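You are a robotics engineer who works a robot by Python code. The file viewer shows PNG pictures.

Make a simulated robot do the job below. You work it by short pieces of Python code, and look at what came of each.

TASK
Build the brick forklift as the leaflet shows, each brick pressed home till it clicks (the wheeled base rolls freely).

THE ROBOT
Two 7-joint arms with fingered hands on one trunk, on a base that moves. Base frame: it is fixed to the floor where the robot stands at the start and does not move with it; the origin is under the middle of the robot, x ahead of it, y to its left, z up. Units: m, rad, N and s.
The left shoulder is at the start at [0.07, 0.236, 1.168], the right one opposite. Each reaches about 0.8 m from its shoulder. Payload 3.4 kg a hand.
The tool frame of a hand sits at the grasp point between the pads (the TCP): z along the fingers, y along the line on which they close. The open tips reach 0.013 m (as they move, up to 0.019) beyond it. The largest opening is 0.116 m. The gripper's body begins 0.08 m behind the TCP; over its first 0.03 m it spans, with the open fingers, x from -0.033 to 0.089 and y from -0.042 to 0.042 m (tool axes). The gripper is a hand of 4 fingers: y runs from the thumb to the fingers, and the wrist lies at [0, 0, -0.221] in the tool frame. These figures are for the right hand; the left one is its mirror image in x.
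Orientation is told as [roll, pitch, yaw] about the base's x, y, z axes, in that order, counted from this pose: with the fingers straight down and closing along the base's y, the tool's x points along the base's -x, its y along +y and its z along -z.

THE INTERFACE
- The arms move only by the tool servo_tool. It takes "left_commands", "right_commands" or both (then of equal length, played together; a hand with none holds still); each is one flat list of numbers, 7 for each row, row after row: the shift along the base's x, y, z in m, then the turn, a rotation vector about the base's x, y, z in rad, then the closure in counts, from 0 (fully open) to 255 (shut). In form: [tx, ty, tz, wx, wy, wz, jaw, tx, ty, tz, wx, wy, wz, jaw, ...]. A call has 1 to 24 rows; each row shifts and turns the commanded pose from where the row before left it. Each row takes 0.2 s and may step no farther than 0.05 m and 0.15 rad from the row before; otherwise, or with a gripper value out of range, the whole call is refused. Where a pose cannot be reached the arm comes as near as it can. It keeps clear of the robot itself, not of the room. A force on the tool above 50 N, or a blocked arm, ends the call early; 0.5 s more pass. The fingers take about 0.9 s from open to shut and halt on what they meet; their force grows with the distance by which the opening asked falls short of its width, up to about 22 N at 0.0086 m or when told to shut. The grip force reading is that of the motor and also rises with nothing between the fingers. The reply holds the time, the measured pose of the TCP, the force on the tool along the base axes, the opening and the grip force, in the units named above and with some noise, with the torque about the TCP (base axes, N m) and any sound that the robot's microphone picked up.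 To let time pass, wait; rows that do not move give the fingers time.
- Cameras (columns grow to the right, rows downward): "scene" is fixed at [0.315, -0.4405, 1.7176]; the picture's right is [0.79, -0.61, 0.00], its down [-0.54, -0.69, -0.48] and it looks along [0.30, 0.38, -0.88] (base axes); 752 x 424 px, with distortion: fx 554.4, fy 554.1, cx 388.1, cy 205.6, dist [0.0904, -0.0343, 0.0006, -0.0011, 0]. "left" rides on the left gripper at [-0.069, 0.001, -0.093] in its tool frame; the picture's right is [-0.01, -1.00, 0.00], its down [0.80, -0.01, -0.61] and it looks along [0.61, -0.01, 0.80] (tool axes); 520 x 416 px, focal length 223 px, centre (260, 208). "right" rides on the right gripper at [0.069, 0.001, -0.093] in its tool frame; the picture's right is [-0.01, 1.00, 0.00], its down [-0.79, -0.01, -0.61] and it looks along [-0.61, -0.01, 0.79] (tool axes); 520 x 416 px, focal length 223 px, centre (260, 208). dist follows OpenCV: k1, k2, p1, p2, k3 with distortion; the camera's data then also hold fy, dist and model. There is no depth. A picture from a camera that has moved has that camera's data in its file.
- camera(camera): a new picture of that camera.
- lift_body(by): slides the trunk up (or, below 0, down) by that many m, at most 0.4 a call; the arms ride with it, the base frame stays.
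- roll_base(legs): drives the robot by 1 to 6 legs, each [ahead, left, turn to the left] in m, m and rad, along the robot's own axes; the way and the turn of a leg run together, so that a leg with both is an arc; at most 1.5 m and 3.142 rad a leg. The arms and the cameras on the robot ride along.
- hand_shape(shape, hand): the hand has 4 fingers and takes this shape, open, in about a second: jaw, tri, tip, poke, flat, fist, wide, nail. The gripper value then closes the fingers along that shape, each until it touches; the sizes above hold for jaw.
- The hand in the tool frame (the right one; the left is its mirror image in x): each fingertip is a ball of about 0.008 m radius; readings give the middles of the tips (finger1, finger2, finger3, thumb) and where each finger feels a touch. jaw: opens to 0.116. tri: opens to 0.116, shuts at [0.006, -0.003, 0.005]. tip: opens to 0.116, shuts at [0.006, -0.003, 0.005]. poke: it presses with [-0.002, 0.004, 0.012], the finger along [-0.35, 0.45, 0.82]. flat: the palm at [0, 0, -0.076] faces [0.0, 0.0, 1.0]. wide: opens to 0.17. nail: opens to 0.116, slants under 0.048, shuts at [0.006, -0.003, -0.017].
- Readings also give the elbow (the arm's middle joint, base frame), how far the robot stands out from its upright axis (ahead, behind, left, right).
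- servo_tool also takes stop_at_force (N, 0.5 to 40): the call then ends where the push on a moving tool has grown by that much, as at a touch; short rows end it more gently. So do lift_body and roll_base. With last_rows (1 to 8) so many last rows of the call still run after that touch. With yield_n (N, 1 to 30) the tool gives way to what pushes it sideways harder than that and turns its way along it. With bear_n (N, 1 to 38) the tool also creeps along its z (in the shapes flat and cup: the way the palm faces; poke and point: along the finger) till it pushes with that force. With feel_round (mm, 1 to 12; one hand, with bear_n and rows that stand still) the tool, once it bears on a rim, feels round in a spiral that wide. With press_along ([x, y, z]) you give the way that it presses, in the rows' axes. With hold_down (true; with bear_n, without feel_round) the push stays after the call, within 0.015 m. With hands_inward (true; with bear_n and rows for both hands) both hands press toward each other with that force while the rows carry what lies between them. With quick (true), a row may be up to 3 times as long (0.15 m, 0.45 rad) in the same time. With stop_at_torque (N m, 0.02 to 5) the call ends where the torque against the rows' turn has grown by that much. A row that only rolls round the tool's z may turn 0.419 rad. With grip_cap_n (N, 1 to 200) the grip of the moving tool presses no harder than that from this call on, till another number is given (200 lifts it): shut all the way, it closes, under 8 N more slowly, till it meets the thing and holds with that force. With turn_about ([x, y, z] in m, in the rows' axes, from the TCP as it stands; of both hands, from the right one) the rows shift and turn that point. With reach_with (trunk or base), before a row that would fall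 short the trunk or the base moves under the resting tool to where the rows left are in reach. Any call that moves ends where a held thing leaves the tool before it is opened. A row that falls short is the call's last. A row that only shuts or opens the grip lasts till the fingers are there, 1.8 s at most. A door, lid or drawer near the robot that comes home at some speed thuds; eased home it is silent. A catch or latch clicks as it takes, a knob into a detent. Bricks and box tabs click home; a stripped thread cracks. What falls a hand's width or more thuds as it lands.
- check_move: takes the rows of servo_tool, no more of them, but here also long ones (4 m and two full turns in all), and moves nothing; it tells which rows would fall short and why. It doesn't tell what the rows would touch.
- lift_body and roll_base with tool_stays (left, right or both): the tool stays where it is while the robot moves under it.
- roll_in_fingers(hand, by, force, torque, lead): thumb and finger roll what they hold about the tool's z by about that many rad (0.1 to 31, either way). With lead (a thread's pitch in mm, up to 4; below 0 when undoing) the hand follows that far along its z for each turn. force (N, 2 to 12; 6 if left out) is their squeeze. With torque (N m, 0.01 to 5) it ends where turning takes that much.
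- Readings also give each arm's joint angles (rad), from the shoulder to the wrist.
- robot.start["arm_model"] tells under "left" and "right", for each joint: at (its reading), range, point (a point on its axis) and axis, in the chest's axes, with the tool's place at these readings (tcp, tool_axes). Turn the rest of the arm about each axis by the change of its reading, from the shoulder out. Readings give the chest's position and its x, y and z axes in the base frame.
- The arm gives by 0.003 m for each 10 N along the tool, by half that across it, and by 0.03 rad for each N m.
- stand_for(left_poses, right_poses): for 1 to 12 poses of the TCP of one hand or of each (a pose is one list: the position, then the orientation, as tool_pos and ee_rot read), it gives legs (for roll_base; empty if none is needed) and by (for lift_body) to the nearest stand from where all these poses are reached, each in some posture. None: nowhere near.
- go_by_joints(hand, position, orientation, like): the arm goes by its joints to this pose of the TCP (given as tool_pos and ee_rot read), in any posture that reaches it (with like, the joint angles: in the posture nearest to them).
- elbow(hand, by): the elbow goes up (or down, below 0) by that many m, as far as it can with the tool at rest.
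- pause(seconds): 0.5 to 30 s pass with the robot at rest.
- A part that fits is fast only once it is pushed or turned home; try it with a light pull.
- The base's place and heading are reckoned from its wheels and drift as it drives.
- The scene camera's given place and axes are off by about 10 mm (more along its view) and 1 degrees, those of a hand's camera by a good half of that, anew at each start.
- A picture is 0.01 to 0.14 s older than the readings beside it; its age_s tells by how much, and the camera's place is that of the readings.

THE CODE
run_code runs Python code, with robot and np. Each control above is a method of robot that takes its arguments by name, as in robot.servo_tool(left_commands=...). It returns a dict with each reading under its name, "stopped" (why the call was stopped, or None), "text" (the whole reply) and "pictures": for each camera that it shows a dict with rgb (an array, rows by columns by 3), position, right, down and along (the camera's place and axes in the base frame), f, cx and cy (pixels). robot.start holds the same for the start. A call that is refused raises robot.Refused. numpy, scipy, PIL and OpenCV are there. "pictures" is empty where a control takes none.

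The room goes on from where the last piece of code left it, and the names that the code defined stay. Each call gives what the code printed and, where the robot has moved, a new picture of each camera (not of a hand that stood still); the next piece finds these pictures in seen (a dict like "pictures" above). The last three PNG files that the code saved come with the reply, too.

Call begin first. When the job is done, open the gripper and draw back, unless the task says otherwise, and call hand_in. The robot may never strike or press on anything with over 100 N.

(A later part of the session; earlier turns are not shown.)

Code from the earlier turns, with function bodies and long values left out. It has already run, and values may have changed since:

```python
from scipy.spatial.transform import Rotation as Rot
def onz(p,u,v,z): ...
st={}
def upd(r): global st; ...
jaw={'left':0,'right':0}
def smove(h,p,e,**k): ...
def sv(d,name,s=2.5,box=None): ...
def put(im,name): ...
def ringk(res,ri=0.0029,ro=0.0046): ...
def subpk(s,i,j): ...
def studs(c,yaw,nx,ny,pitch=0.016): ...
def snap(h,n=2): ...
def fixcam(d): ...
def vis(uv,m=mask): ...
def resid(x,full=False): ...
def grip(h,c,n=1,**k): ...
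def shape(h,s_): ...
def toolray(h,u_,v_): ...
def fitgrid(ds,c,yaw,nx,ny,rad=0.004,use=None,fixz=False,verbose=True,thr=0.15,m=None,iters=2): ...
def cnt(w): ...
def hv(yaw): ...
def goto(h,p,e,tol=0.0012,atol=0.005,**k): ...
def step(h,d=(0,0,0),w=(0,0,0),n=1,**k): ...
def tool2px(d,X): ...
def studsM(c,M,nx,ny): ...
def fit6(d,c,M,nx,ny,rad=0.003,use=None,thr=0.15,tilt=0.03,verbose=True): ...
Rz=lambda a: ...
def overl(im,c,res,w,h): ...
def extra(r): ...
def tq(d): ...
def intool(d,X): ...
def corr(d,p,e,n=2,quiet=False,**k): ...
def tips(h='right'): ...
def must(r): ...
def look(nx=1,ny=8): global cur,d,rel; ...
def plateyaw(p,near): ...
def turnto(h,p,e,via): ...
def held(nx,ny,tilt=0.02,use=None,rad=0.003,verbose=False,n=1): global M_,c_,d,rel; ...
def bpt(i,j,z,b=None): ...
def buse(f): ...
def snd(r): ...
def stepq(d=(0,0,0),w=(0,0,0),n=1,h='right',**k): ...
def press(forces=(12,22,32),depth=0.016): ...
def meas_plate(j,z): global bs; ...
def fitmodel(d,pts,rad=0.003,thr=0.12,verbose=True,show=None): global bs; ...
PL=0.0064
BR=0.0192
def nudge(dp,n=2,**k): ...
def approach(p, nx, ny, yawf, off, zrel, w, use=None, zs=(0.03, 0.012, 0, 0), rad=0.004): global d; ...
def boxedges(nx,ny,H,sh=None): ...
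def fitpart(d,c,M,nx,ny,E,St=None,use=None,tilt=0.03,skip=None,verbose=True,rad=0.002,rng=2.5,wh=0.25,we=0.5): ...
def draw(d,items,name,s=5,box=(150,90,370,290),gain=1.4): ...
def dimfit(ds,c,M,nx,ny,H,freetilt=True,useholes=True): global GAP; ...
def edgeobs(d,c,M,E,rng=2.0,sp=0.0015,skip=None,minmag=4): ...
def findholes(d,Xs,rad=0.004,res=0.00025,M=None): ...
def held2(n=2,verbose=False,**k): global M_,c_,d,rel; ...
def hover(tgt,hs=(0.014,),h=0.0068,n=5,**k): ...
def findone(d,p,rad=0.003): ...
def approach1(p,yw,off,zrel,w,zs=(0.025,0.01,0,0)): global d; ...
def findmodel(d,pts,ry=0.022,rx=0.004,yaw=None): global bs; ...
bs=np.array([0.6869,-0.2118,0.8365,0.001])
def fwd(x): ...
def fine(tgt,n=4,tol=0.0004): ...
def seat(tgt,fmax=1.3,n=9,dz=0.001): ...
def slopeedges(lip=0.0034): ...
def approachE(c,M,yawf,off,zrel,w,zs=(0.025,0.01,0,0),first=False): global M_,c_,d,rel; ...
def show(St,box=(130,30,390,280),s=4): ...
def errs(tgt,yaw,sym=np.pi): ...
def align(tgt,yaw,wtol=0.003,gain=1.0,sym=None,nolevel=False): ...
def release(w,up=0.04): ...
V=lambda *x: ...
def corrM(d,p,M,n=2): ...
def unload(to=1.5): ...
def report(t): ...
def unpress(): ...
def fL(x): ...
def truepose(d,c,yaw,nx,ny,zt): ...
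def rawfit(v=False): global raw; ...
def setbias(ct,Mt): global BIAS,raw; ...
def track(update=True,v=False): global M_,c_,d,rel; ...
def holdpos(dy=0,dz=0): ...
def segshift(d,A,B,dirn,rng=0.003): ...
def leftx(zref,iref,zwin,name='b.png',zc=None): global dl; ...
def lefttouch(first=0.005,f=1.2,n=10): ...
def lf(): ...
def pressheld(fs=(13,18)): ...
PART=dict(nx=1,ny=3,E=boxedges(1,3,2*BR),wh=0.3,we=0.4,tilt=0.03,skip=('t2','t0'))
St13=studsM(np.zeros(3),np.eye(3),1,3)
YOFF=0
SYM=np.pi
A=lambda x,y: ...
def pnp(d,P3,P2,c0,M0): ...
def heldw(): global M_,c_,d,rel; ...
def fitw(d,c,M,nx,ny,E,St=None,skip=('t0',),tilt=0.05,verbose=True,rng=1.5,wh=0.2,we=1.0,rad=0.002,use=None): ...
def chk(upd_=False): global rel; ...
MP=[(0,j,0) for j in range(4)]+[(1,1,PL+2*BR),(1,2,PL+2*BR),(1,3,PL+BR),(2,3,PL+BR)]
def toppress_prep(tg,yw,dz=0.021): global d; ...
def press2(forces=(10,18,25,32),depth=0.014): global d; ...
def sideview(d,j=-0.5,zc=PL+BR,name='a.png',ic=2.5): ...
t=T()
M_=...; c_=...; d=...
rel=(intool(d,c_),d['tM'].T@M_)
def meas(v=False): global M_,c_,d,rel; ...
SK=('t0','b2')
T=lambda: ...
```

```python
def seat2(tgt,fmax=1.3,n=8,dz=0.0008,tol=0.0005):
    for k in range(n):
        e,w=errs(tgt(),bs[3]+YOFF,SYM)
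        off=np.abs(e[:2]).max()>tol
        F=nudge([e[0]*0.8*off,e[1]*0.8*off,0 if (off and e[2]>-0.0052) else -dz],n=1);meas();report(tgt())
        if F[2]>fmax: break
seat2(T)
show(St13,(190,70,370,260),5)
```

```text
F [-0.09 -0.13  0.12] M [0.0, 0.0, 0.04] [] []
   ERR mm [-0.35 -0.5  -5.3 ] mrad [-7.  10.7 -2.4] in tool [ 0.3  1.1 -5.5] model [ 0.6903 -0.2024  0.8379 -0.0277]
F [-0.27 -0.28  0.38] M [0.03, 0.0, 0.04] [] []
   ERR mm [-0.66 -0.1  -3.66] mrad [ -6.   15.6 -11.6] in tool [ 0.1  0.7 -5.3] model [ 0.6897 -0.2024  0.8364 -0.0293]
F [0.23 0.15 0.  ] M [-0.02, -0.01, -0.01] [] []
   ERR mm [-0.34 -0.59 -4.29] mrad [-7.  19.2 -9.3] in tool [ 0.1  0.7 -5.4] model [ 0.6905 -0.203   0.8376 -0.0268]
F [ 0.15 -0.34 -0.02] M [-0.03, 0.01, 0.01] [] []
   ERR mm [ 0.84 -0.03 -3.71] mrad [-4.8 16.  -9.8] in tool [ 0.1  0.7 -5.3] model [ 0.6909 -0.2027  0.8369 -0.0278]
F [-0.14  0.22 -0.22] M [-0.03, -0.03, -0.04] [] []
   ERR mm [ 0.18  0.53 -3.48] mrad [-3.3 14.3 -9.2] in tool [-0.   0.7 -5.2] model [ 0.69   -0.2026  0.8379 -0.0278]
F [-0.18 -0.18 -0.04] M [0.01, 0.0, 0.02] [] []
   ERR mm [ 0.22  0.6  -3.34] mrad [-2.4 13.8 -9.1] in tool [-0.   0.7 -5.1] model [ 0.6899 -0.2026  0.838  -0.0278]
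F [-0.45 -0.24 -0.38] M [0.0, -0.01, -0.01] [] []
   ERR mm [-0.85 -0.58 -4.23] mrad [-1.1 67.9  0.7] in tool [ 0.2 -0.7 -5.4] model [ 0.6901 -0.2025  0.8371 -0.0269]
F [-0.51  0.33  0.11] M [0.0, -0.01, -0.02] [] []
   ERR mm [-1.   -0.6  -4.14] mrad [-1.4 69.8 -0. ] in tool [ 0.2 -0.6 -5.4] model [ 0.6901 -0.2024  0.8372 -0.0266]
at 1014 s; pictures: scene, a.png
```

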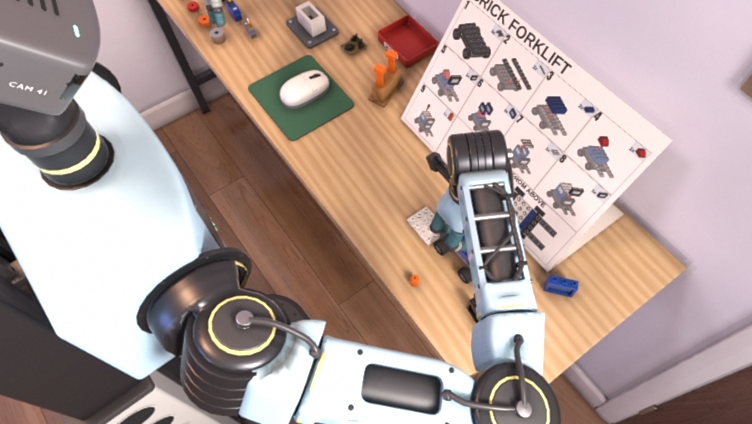

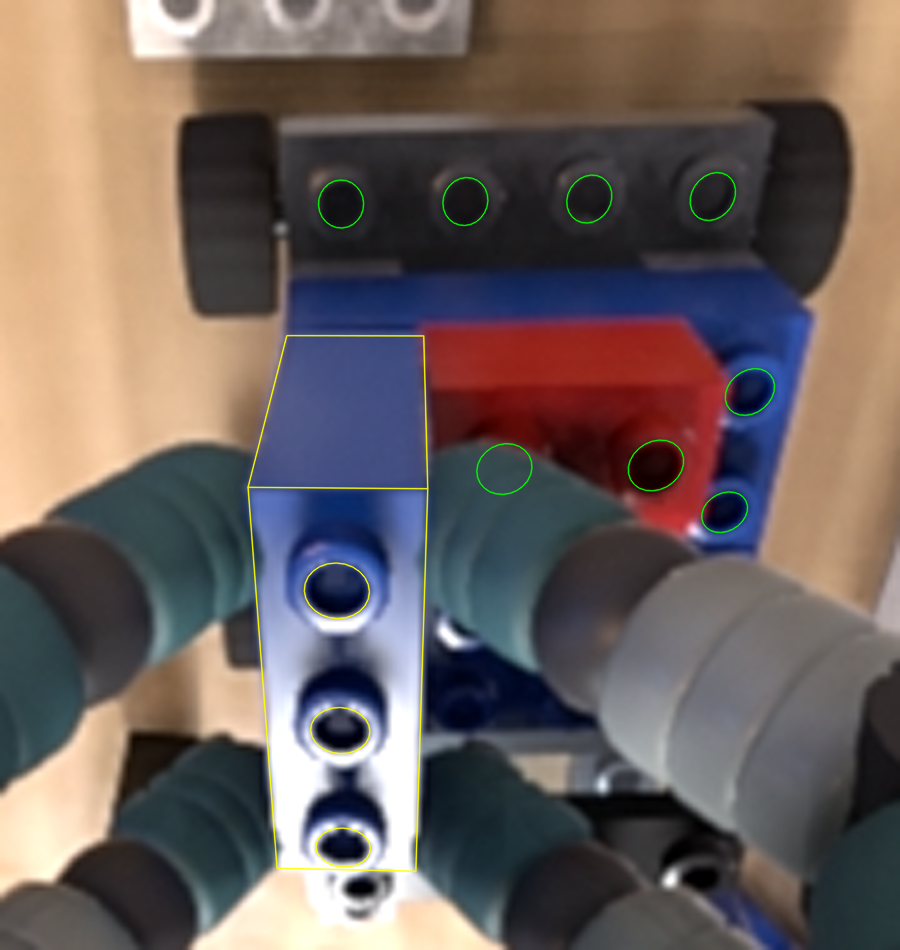

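```python
T=lambda:bpt(2,0,PL+3*BR)+fwd(0.001)+V(-0.0002,0,-0.0007)
nudge([-0.001,0,0.002]);meas(True);report(T())
align(T()+V(-0.0012,0,0.007),bs[3],wtol=0.005);meas(True);report(T())
align(T()+V(-0.001,0,0.006),bs[3],wtol=0.007);meas(True);report(T())
show(St13,(190,70,370,260),5);print(tips())
```

```text
F [ 0.14  0.2  -0.05] M [-0.02, 0.04, -0.02] [] []
   holes 3 0.09 dw -0.15 {'t1': 0.25, 't2': 0.43, 't3': 0.36, 'v1': -0.33, 'v2': 0.33} in tool [ 0.15 -0.66 -5.37] [  2.5 -71.8 -26.4]
   model [ 0.6898 -0.2022  0.8372 -0.0271] n 7 / 8 rms 0.22
   ERR mm [-0.09 -0.09 -5.91] mrad [-0.6 71.9 -0.8] in tool [ 0.1 -0.7 -5.4] model [ 0.6898 -0.2022  0.8372 -0.0271]
   holes 3 0.11 dw -0.13 {'t1': 0.3, 't2': 0.43, 't3': 0.36, 'v1': -0.31, 'v2': 0.39} in tool [ 0.09 -0.57 -5.31] [ -3.1   0.9 -27.5]
   model [ 0.6902 -0.2028  0.8371 -0.0327] n 6 / 8 rms 0.15
   ERR mm [ 0.94  0.29 -7.37] mrad [ 3.1 -1.  -5.2] in tool [ 0.1 -0.6 -5.3] model [ 0.6902 -0.2028  0.8371 -0.0327]
   holes 3 0.11 dw -0.13 {'t1': 0.34, 't2': 0.42, 't3': 0.35, 'v1': -0.34, 'v2': 0.38} in tool [ 0.03 -0.56 -5.23] [ -3.7   1.6 -26.9]
   model [ 0.6905 -0.2027  0.8373 -0.0325] n 6 / 8 rms 0.2
   ERR mm [ 1.09  0.1  -6.54] mrad [ 3.6 -1.7 -5.6] in tool [ 0.  -0.6 -5.2] model [ 0.6905 -0.2027  0.8373 -0.0325]
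tips y [ 11.6  11.8 -13.5 -12. ] z [4.1 3.2 4.5 3.6]
at 1017 s; pictures: scene, right, a.png
```

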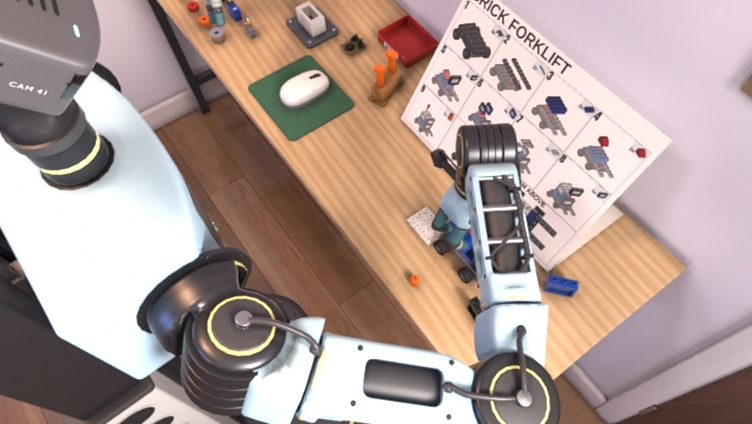

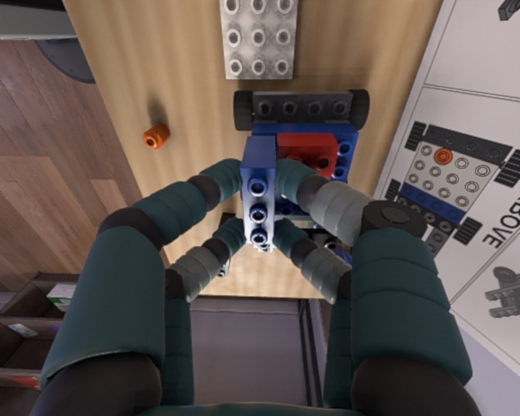

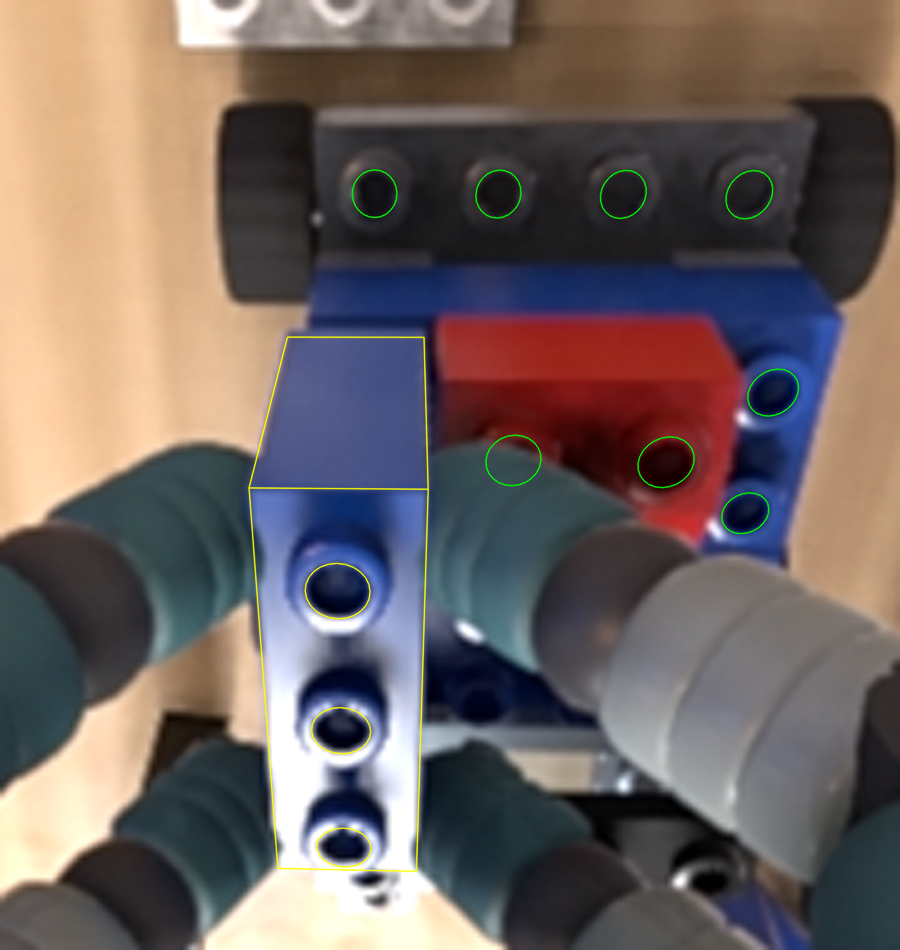

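```python
T=lambda:bpt(2,0,PL+3*BR)+fwd(0.0016)+V(0.0001,0,-0.0007)
def seat3(tgt,fmax=1.2,n=10,dz=0.0007,tol=0.0005,avg=True):
    for k in range(n):
        e,w=errs(tgt(),bs[3]+YOFF,SYM)
        off=np.abs(e[:2]).max()>tol
        F=nudge([e[0]*0.6*off,e[1]*0.6*off,0 if (off and -0.0055<e[2]<-0.0044) else -dz],n=1);meas();report(tgt())
        if F[2]>fmax: break
seat3(T)
show(St13,(190,70,370,260),5);sv(d,'b.png',12,(235,115,305,155))
```

```text
F [-0.11  0.2  -0.05] M [0.01, 0.02, -0.01] [] []
   ERR mm [ 0.8  -0.28 -5.27] mrad [ 3.6 -2.9 -3.4] in tool [ 0.  -0.5 -5.2] model [ 0.6901 -0.2014  0.837  -0.0294]
F [-0.11 -0.32  0.02] M [0.0, -0.03, -0.01] [] []
   ERR mm [ 0.52 -0.13 -5.1 ] mrad [ 3.8 -3.8 -3.5] in tool [ 0.  -0.5 -5.2] model [ 0.6902 -0.2014  0.8367 -0.0304]
F [-0.19 -0.19 -0.29] M [0.01, -0.02, -0.02] [] []
   ERR mm [ 0.54 -0.1  -5.1 ] mrad [ 3.9 -4.2 -3.4] in tool [ 0.  -0.5 -5.2] model [ 0.6902 -0.2015  0.8367 -0.0303]
F [-0.03 -0.13  0.03] M [0.03, 0.02, -0.02] [] []
   ERR mm [ 0.49 -0.36 -5.34] mrad [  1.8 -11.9  -7.7] in tool [ 0.2 -0.1 -5.4] model [ 0.6902 -0.2015  0.8367 -0.0302]
F [-0.13  0.08  0.14] M [-0.04, -0.01, -0.01] [] []
   ERR mm [-0.14 -0.44 -4.79] mrad [-1.7 -7.6 -7. ] in tool [ 0.3 -0.1 -5.6] model [ 0.6901 -0.2016  0.8367 -0.0296]
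F [-0.16 -0.08  0.22] M [-0.01, -0.03, 0.0] [] []
   ERR mm [-0.46 -0.72 -4.22] mrad [-4.1 -4.6 -8.1] in tool [ 0.4 -0.1 -5.7] model [ 0.6906 -0.2021  0.8366 -0.0303]
F [ 0.6  -0.08  0.98] M [-0.04, 0.0, 0.0] [] []
   ERR mm [-0.27  0.04 -2.9 ] mrad [-4.2  0.9 -9.8] in tool [ 0.4 -0.2 -5.7] model [ 0.6896 -0.2023  0.8369 -0.0304]
F [0.72 0.13 0.84] M [-0.01, 0.0, -0.01] [] []
   ERR mm [-0.29 -0.06 -3.03] mrad [ -5.    1.7 -10.1] in tool [ 0.4 -0.2 -5.8] model [ 0.6896 -0.2023  0.8369 -0.0309]
F [0.77 0.05 0.74] M [0.04, 0.0, 0.0] [] []
   ERR mm [-0.3  -0.09 -3.02] mrad [-5.4  1.7 -9.8] in tool [ 0.5 -0.2 -5.8] model [ 0.6896 -0.2022  0.8369 -0.0308]
F [0.29 0.18 2.29] M [0.01, -0.01, 0.0] [] []
   ERR mm [-0.41  0.12 -2.65] mrad [ -2.  -15.3  -7.7] in tool [ 0.4  0.  -5.9] model [ 0.6905 -0.2029  0.838  -0.0266]
at 1026 s; pictures: scene, right, a.png, b.png
```

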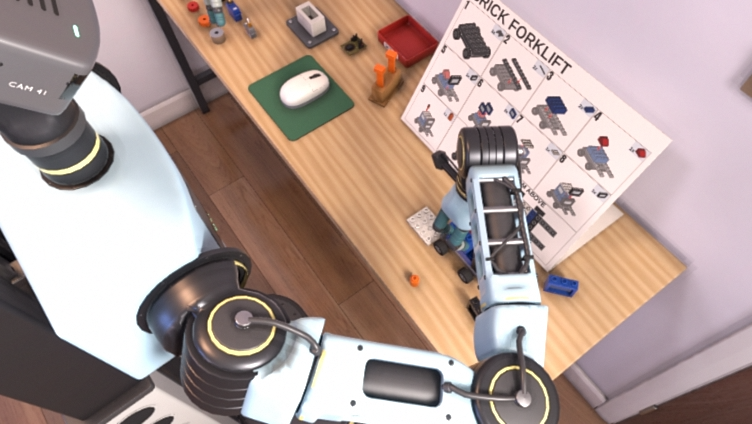

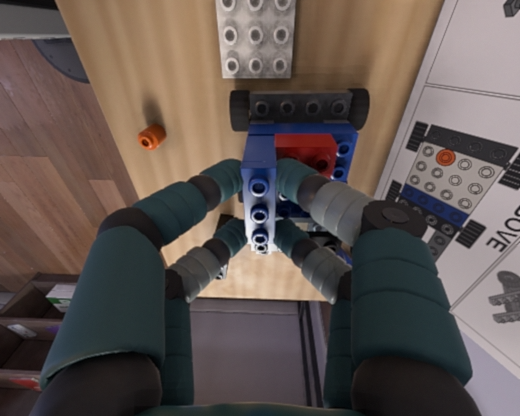

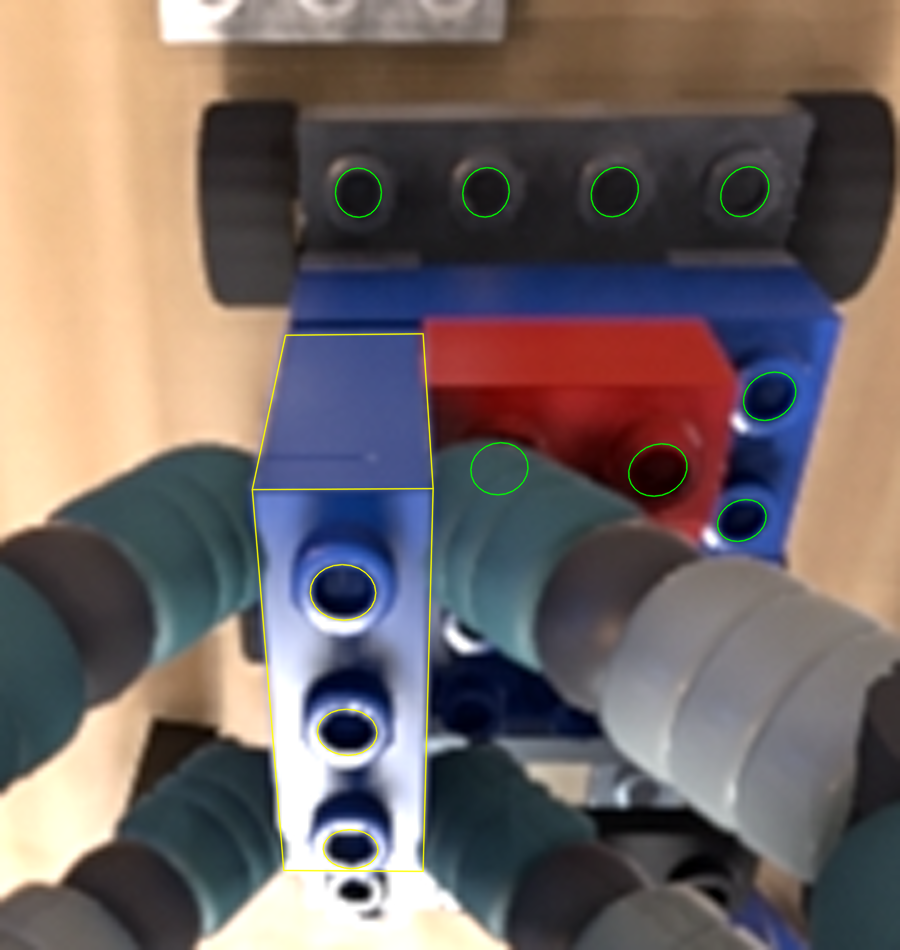

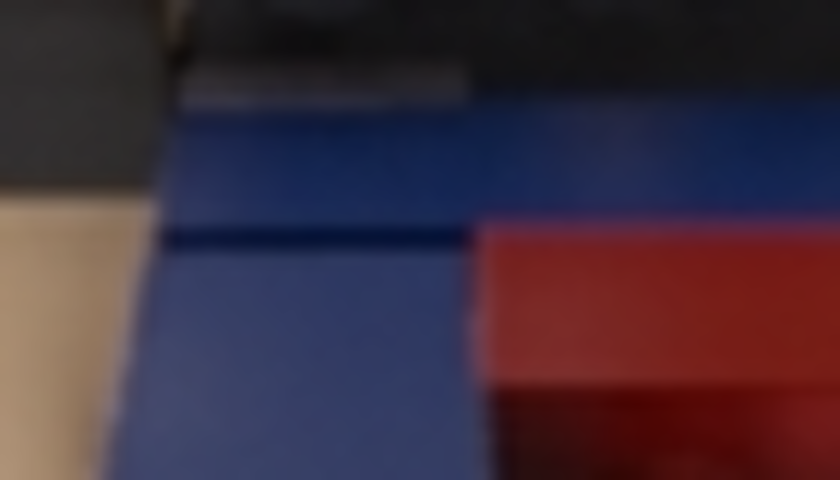

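```python
def pressheld(fs=(8,12,15)):
    for f in fs:
        r=stepq(n=6,bear_n=f);ck='click' in r['text']
        meas();report(T())
        if ck or r['stopped']: return ck
    return False
ck=pressheld();print('click',ck)
show(St13,(190,70,370,260),5);sv(d,'b.png',12,(235,115,305,155))
```

```text
right p=[ 0.6676 -0.1966  0.8968] e=[-0.035 -0.004 -1.61 ] F=[0.7, -0.2, 7.9] M=[0.02, -0.01, -0.01] w=0.0132 g=21.6 ['right_mean force: [0.68, 0.13, 5.71]']
   ERR mm [-0.54 -0.34 -2.24] mrad [-5.7 -8.6 -8.2] in tool [ 0.6  0.1 -6.5] model [ 0.6904 -0.2026  0.8373 -0.0259]
right p=[ 0.6666 -0.1962  0.8938] e=[-0.033 -0.002 -1.61 ] F=[1.0, -0.2, 11.7] M=[0.11, -0.09, -0.03] w=0.0132 g=22.5 ['right_mean force: [0.71, -0.22, 8.71]']
   ERR mm [-0.48  0.11  0.38] mrad [-5.9 -9.2 -8.3] in tool [ 0.2  0.2 -6.1] model [ 0.6905 -0.2021  0.8376 -0.0248]
right p=[ 0.6676 -0.1963  0.8941] e=[-0.033  0.001 -1.61 ] F=[-0.7, 0.4, 14.8] M=[0.17, -0.15, -0.02] w=0.0135 g=21.5 ['right_mean force: [0.14, 0.23, 14.59]']
   ERR mm [-0.3   0.29  0.54] mrad [ -5.7 -15.9  -8.6] in tool [ 0.1  0.1 -5.9] model [ 0.6906 -0.2025  0.8377 -0.0245]
click False
at 1030 s; pictures: scene, right, a.png, b.png
```

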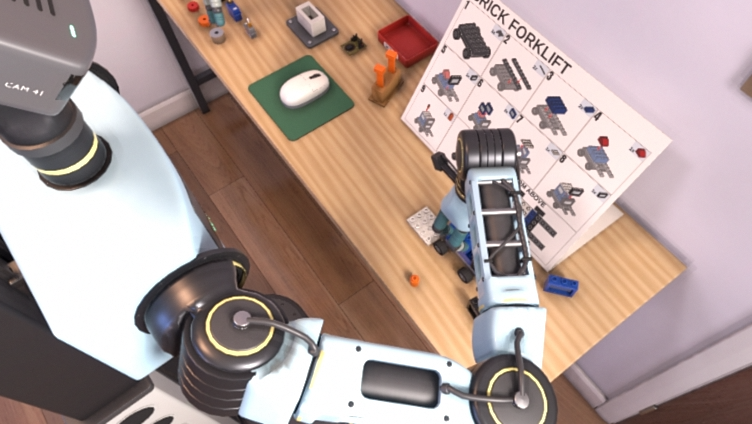

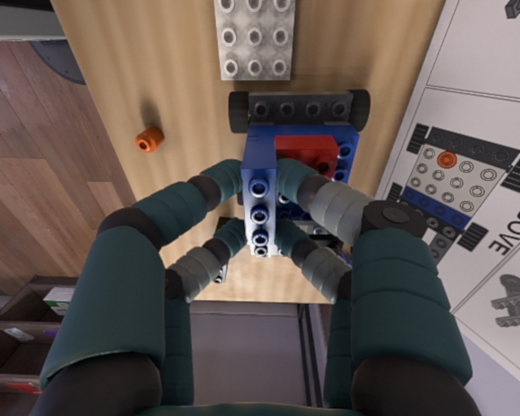

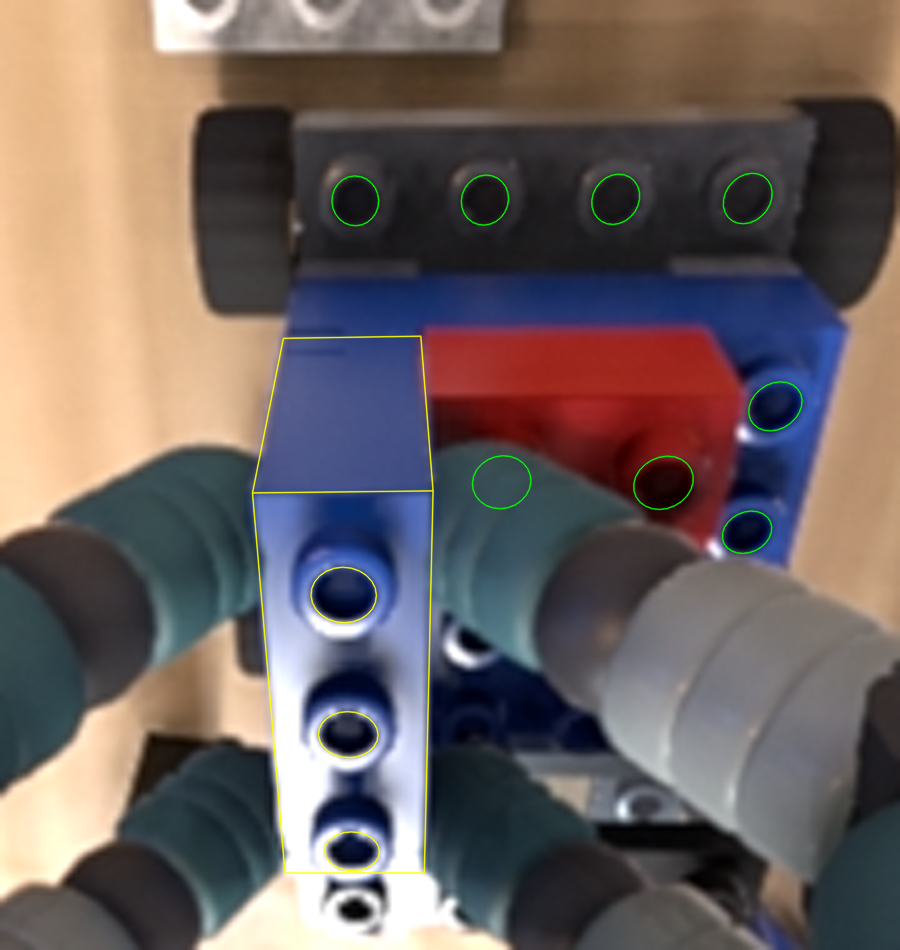

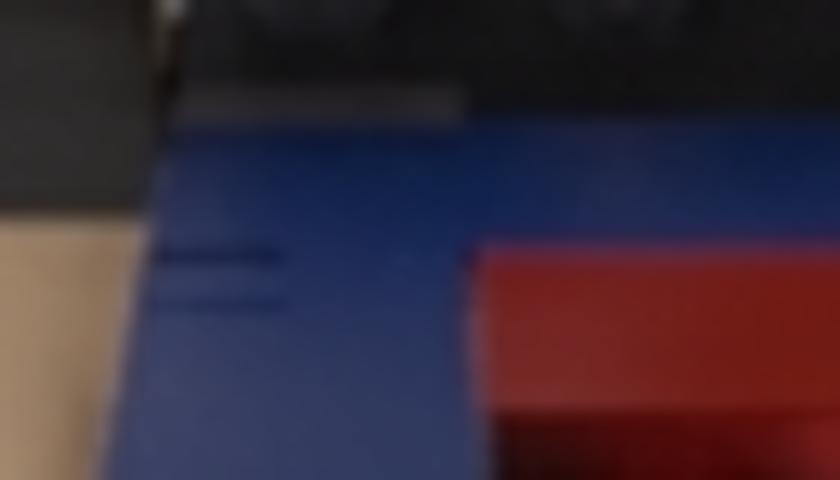

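```python
release(0.026,up=0.03)
upd(robot.pause(seconds=0.5));d=snap('right',3)
findmodel(d,MP,ry=0.012,rx=0.004)
c_,M_=fitw(d,T(),Rz(bs[3]),1,3,PART['E'],tilt=0.005,skip=SK);report(T())
tg=bpt(2,0,PL+3*BR)+fwd(0.0012)
toppress_prep(tg,bs[3]-np.pi/2)
ty=np.array(st['right_fingertips'])[:,1].mean();print('mid',ty)
if abs(ty)>0.0008: nudge(d['tM']@V(0,-ty*0.8,0))
ck=press2((10,16,22));print('click',ck)
d=snap('right');fitmodel(d,MP);show(St13,(190,70,370,260),5)
```

```text
right p=[ 0.6677 -0.1964  0.8944] e=[-0.036  0.002 -1.608] F=[0.8, -0.2, 4.0] M=[0.05, -0.1, 0.01] w=0.0142 g=22.2 []
right p=[ 0.6676 -0.1961  0.8944] e=[-0.034  0.001 -1.609] F=[1.2, 0.4, 3.8] M=[0.07, -0.1, -0.01] w=0.0142 g=21.7 []
right p=[ 0.6675 -0.1966  0.8946] e=[-0.039  0.002 -1.609] F=[1.6, 0.0, 1.7] M=[0.06, -0.08, 0.0] w=0.0134 g=21.7 []
right p=[ 0.6678 -0.1975  0.8955] e=[-0.039  0.002 -1.609] F=[1.1, -0.4, 4.1] M=[-0.01, -0.03, 0.0] w=0.0135 g=2.0 ['right_mean force: [0.75, 0.14, 2.54]']
right p=[ 0.6672 -0.1961  0.9234] e=[-0.039  0.    -1.609] F=[-0.1, 0.7, -0.1] M=[-0.02, 0.01, -0.01] w=0.0262 g=0.1 []
   shift [0.  0.8] score 0.3984644 next 0.146644
   model [ 0.6902 -0.2015  0.8366 -0.0293] n 6 / 8 rms 0.17
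   holes 3 0.06 dw -0.08 {'t1': 0.32, 't2': 0.03, 't3': 0.2, 'v1': -0.45, 'v2': 0.15} in tool [ 0.03  0.84 24.39] [  0.5  -2.  -15.4]
   ERR mm [-0.42  0.69  0.89] mrad [ -0.4   2.  -13.9] in tool [ 0.1  0.1 -5.9] model [ 0.6902 -0.2015  0.8366 -0.0293]
F [-0.06  0.03  0.66] M [0.0, -0.06, 0.02] [] []
F [0.03 0.07 0.18] M [-0.02, 0.0, -0.02] [] []
F [-0.31 -0.17  0.01] M [0.01, 0.0, 0.02] [] []
target in tool [-0.2907 -0.2917 20.6089] right p=[ 0.6674 -0.1943  0.9204] e=[ 0.004  0.    -1.608] F=[-0.2, -1.3, 0.2] M=[0.01, 0.0, 0.02] w=0.0 g=22.2 tips y [ 7.   4.8 -5.4 -3.5] z [3.9 4.1 4.  4.2]
mid 0.0007249999999999998
STOPPED stopped in row 11 (right hand): the force on the tool changed by as much as was asked; the commanded pose now lies on the row's line, as far along as the tool got
right p=[ 0.6676 -0.1937  0.9143] e=[ 0.002  0.002 -1.608] F=[-0.3, 0.3, 1.3] M=[0.01, -0.03, 0.03] w=0.0 g=22.0 []
right p=[ 0.6681 -0.1942  0.9135] e=[ 0.004  0.003 -1.606] F=[-0.5, 0.1, 8.7] M=[0.05, 0.02, 0.01] w=0.0 g=22.0 ['right_mean force: [-1.09, 0.12, 8.27]']
right p=[ 0.668  -0.194   0.9131] e=[ 0.001  0.008 -1.608] F=[-4.6, -0.5, 16.8] M=[0.2, 0.07, 0.06] w=0.0 g=22.0 ['right_mean force: [-1.97, 0.02, 14.25]', 'heard: click']
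>> CLICK
click True
   model [ 0.69   -0.2014  0.8376 -0.0254] n 8 / 8 rms 0.29
at 1053 s; pictures: scene, right, a.png
```

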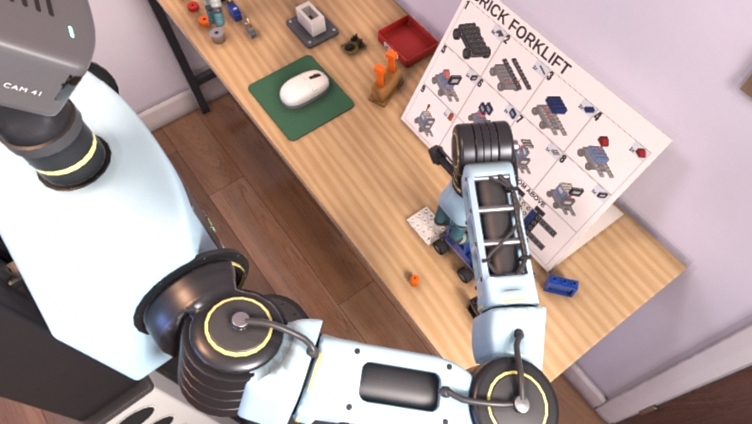

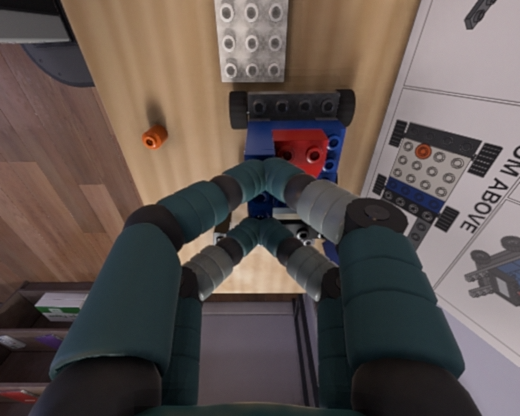

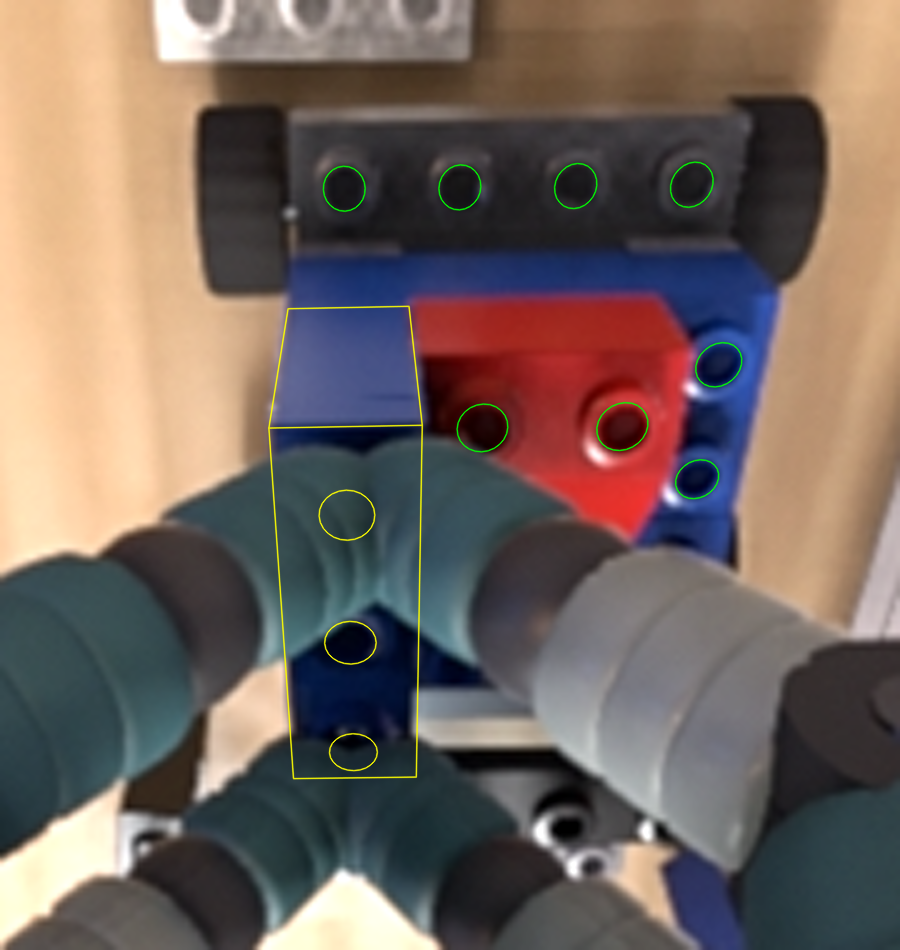

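```python
unpress()
grip('right',cnt(0.028),3);upd(robot.pause(seconds=0.5))
d=snap('right',3);findmodel(d,MP,ry=0.008,rx=0.004)
T0=lambda:bpt(2,0,PL+3*BR)
c_,M_=fitw(d,T0(),Rz(bs[3]),1,3,PART['E'],tilt=0.005,skip=SK);report(T0())
show(St13,(190,70,370,260),5)
must(smove('right',[0.68,-0.22,0.97],[0,0,-1.3]))
must(smove('right',[0.745,-0.345,0.96],[0,0,-0.965]))
must(smove('right',[0.748,-0.35,0.91],[0,0,-0.965]));upd(robot.pause(seconds=0.5))
d=snap('right',3)
wa=fitgrid(d,[0.7595,-0.348,0.8425],-0.965+np.pi/2,1,3,rad=0.005)
draw(d,[(wa[:3],Rz(wa[3]),PART['E'],St13,(255,255,0))],'b.png',4,(160,90,400,290))
```

```text
right p=[ 0.667  -0.1952  0.9127] e=[ 0.004  0.002 -1.608] F=[1.1, 0.0, 1.4] M=[0.04, -0.01, -0.01] w=0.0 g=22.0 []
right p=[ 0.6674 -0.1931  0.9369] e=[ 0.004  0.    -1.608] F=[-0.5, -0.6, -0.4] M=[0.02, 0.0, 0.02] w=0.0 g=21.8 []
   shift [ 1.2 -0.8] score 0.39339012 next 0.13532335
   model [ 0.6908 -0.2024  0.8374 -0.0268] n 8 / 8 rms 0.3
   holes 3 0.08 dw -0.04 {'t1': 0.21, 't2': 0.18, 't3': -0.0, 'v1': -0.24, 'v2': -0.03} in tool [-2.64 -0.32 38.42] [ -0.3  -2.1 -19.9]
   ERR mm [-0.52  1.97  2.84] mrad [ 0.4  2.1 -6.9] in tool [ 0.1  0.1 -5.9] model [ 0.6908 -0.2024  0.8374 -0.0268]
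right p=[ 0.6809 -0.2203  0.9698] e=[ 0.001  0.    -1.296] F=[-0.3, -0.2, 0.3] M=[0.02, -0.02, -0.02] w=0.0288 g=0.1 []
right p=[ 0.7427 -0.3445  0.9615] e=[ 0.001  0.003 -0.968] F=[0.1, -0.4, -0.7] M=[0.0, -0.01, 0.02] w=0.0288 g=0.1 []
right p=[ 0.7469 -0.3501  0.9067] e=[-0.008 -0.001 -0.962] F=[-0.1, -0.3, -0.4] M=[0.0, 0.02, -0.02] w=0.0289 g=0.1 []
fit [ 0.7603 -0.3493  0.8419  0.6582] n [3] rms px 0.01
at 1062 s; pictures: scene, right, a.png, b.png
```

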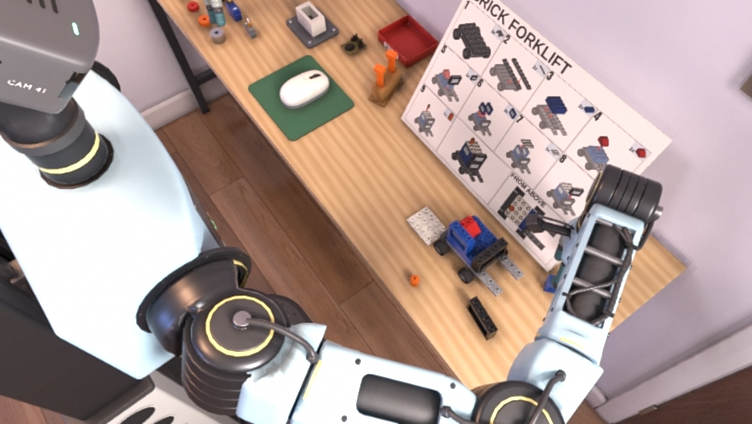

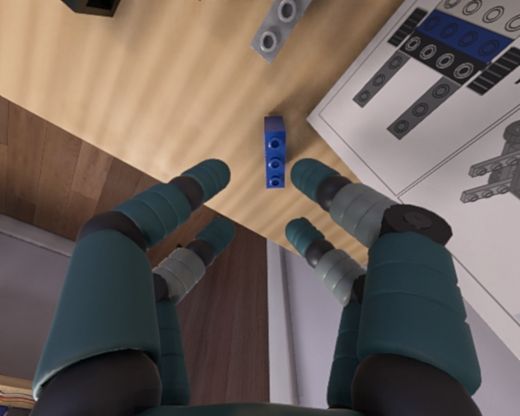

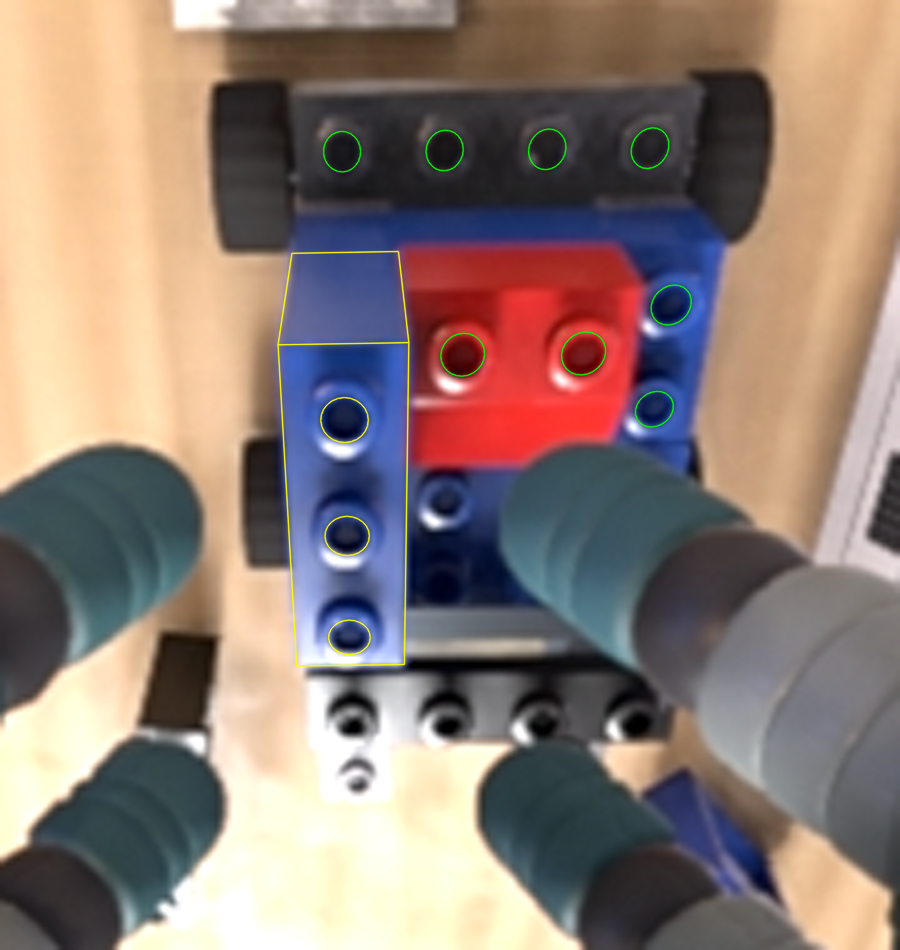

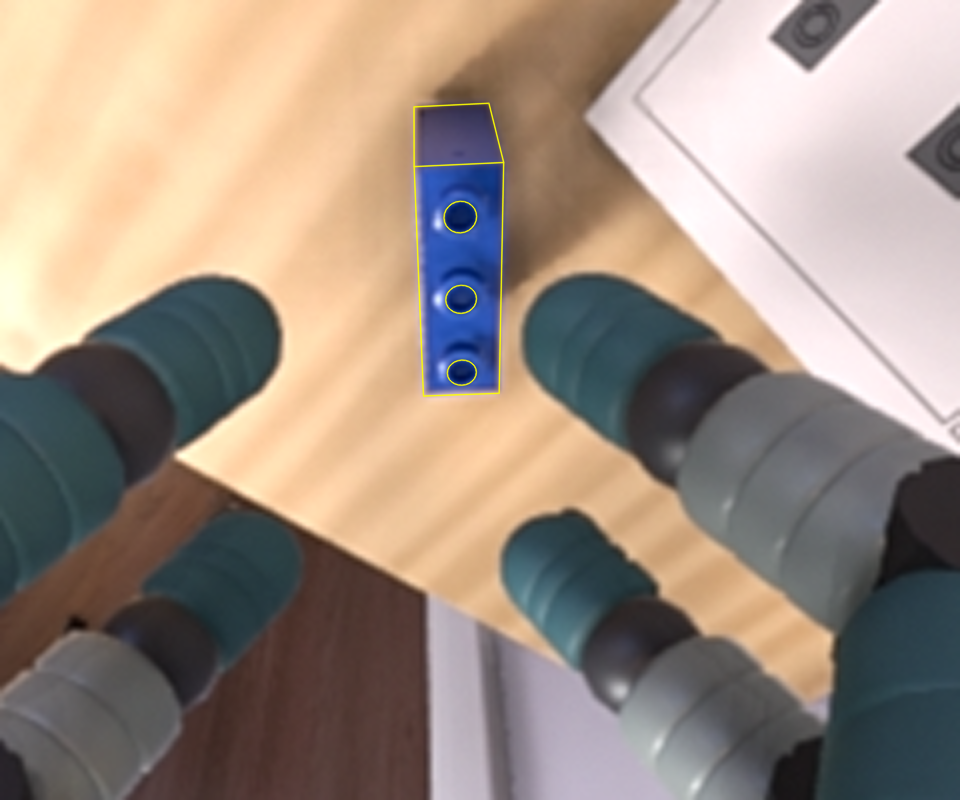

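```python
print('leaflet corner',onz(d,307,119,0.8))
def approachW(c,yw,nx,ny,yawf,off,zrel,w,zs=(0.025,0.01,0,0)):
    global d,c_,M_,rel
    jaw['right']=cnt(w);M=Rz(yw)
    for z in zs:
        y_=yawf(np.arctan2(M[1,0],M[0,0]));g=c+off*hv(y_)
        corr(d,[g[0],g[1],c[2]+zrel+z],[0,0,y_],quiet=True)
        d=snap('right',3);c,M=fitw(d,c,Rz(np.arctan2(M[1,0],M[0,0])),nx,ny,PART['E'],tilt=0.002,rng=2.0);print('      ',c,st['right_wrist_force'])
    for k in range(3):
        e=intool(d,c)-V(off,0,zrel)
        if abs(e[1])<0.0005 and np.abs(e).max()<0.0008: break
        nudge(d['tM']@e*0.8,n=1);d=snap('right',3);c,M=fitw(d,c,Rz(np.arctan2(M[1,0],M[0,0])),nx,ny,PART['E'],tilt=0.002,rng=2.0)
    c_,M_=c,M;rel=(intool(d,c),d['tM'].T@M)
approachW(wa[:3].copy(),wa[3],1,3,lambda y:y-np.pi/2,0.0,-0.0036,0.026,zs=(0.04,0.02,0.008,0))
draw(d,[(c_,M_,PART['E'],St13,(255,255,0))],'a.png',5,(170,110,350,290))
```

```text
leaflet corner [ 0.771  -0.3155  0.8   ]
   holes 3 0.1 dw -0.2 {'b2': -0.13, 't1': -0.25, 't2': 0.41, 't3': 0.43, 'v1': -0.21, 'v2': -0.11} in tool [ 1.2  -0.33 38.68] [  0.2  -0.6 651.4]
       [ 0.7601 -0.3494  0.8433] [0.1, -0.6, -0.1]
   holes 3 0.1 dw -0.11 {'b2': -0.35, 't1': -0.28, 't2': 0.81, 't3': 0.24, 'v1': -0.06, 'v2': -0.11} in tool [-0.55  0.55 17.11] [  0.7  -0.4 649.8]
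       [ 0.7605 -0.3501  0.8425] [-0.2, 0.0, 0.6]
   holes 3 0.1 dw -0.14 {'b2': -0.17, 't1': -0.27, 't2': 0.79, 't3': 0.26, 'v1': -0.08, 'v2': -0.2} in tool [ 0.23 -0.12  3.16] [  0.3  -0.7 649.5]
       [ 0.7599 -0.3494  0.8431] [-0.6, -0.2, -0.7]
   holes 3 0.1 dw -0.16 {'b2': 0.05, 't1': -0.32, 't2': 0.04, 't3': 0.23, 'v1': -0.05, 'v2': -0.18} in tool [-0.67 -0.75 -4.1 ] [ -0.4  -0.6 649.8]
       [ 0.7614 -0.3493  0.8425] [-0.1, -0.5, -0.4]
F [-0.16 -0.3  -0.59] M [0.0, -0.01, -0.04] [] []
   holes 3 0.11 dw -0.15 {'b2': -0.02, 't1': -0.34, 't2': 0.48, 't3': 0.26, 'v1': -0.08, 'v2': -0.22} in tool [ 0.24  0.27 -3.51] [ -0.2  -0.7 650.5]
at 1070 s; pictures: scene, right, a.png
```

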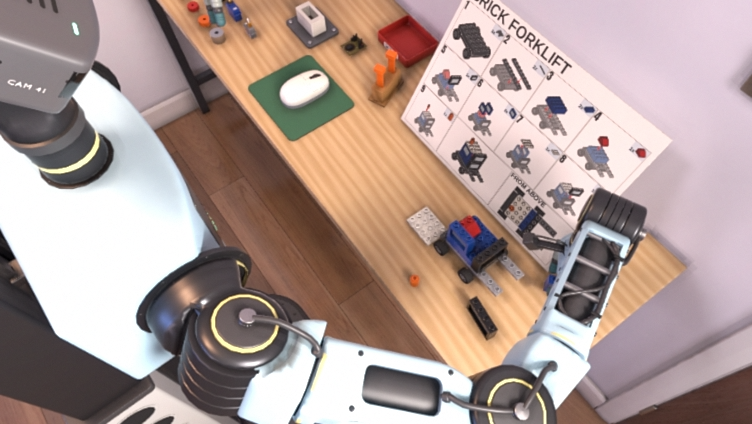

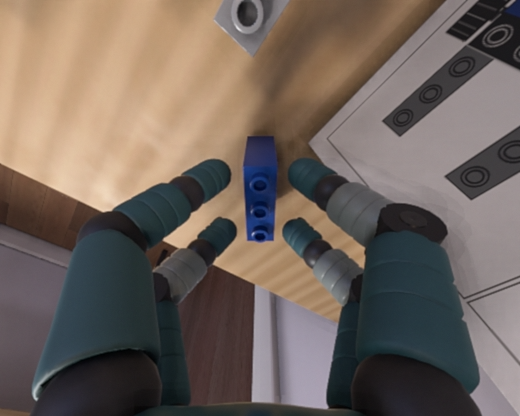

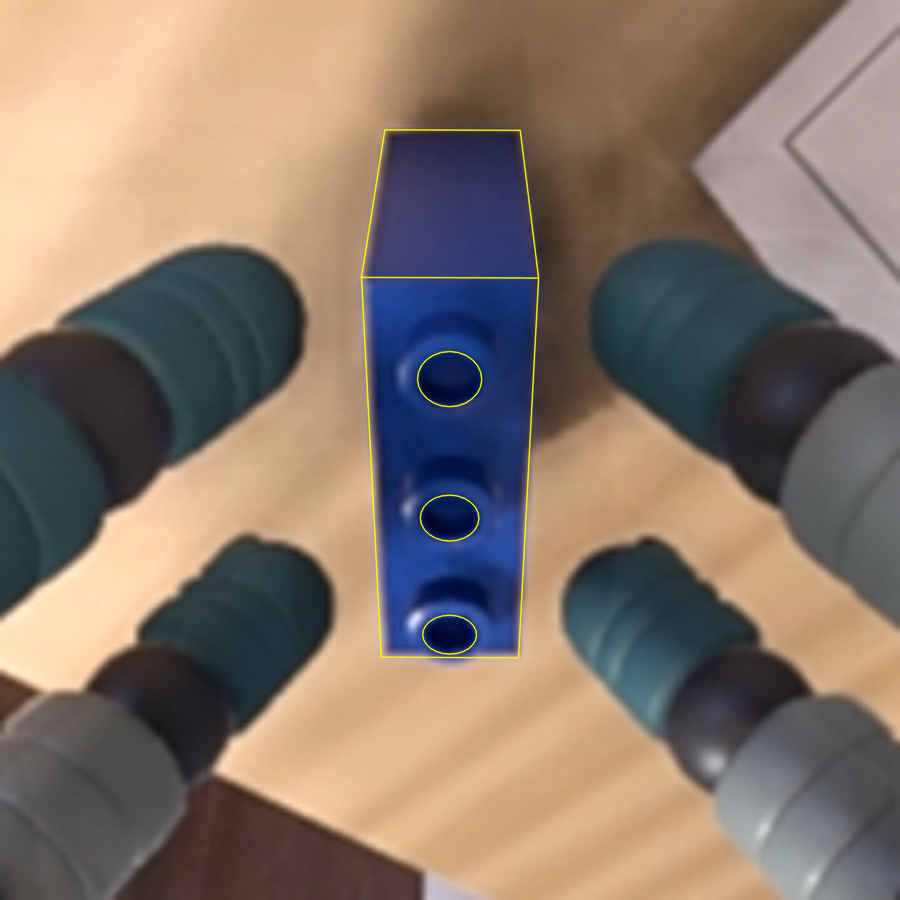

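```python
def hw(n=3,tilt=0.03,skip=('t0',),v=True):
    global d,c_,M_,rel
    d=snap('right',n)
    for k in range(2):
        c_,M_=fitw(d,tq(d)+d['tM']@rel[0],d['tM']@rel[1],PART['nx'],PART['ny'],PART['E'],verbose=v and k==1,tilt=tilt,skip=skip,rng=3.0 if k==0 else 1.5,rad=0.003);rel=(intool(d,c_),d['tM'].T@M_)
jaw['right']=255
stepq(n=8,grip_cap_n=4);hw()
stepq(n=4,grip_cap_n=200);hw();print(tips())
must(stepq([-0.003,-0.003,0.02],n=5));hw();hw()
print(Rot.from_matrix(rel[1]).as_euler('xyz'));relA=rel
draw(d,[(c_,M_,PART['E'],St13,(255,255,0))],'a.png',5,(170,110,350,290))
```

```text
right p=[ 0.7611 -0.3502  0.838 ] e=[-0.001  0.    -0.919] F=[0.5, 0.2, 0.1] M=[-0.01, 0.03, 0.01] w=0.0146 g=4.0 ['right_mean force: [-0.08, -0.14, 0.13]']
   holes 3 0.07 dw -0.14 {'b2': -0.05, 't1': -0.3, 't2': 0.32, 't3': 0.25, 'v1': -0.08, 'v2': -0.08} in tool [ 0.09  0.02 -3.78] [  5.7  11.2 689.9]
right p=[ 0.7611 -0.3502  0.838 ] e=[-0.001  0.    -0.919] F=[-1.0, 0.7, 0.1] M=[0.01, -0.05, -0.02] w=0.0145 g=22.0 ['right_mean force: [0.0, 0.05, 0.24]']
   holes 3 0.09 dw -0.13 {'b2': -0.11, 't1': -0.21, 't2': 0.56, 't3': 0.22, 'v1': -0.01, 'v2': -0.04} in tool [-0.06  0.04 -4.35] [ 13.    0.8 677.5]
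tips y [ 12.3  13.2 -12.6 -13. ] z [4.2 3.7 4.1 3.1]
right p=[ 0.7583 -0.3528  0.8596] e=[ 0.001 -0.001 -0.919] F=[-0.9, 0.5, 1.2] M=[0.0, 0.02, 0.01] w=0.0146 g=22.3 []
   holes 3 0.11 dw -0.17 {'b2': -0.15, 't1': -0.24, 't2': 1.1, 't3': 0.19, 'v1': 0.08, 'v2': -0.02} in tool [ 0.04 -0.02 -4.55] [  8.6  -3.1 676.5]
   holes 3 0.11 dw -0.16 {'b2': -0.16, 't1': -0.24, 't2': 1.03, 't3': 0.21, 'v1': 0.11, 'v2': -0.06} in tool [-0.   -0.02 -4.5 ] [  9.   -3.  676.7]
[-3.1316  0.002   1.5459]
at 1075 s; pictures: scene, right, a.png
```

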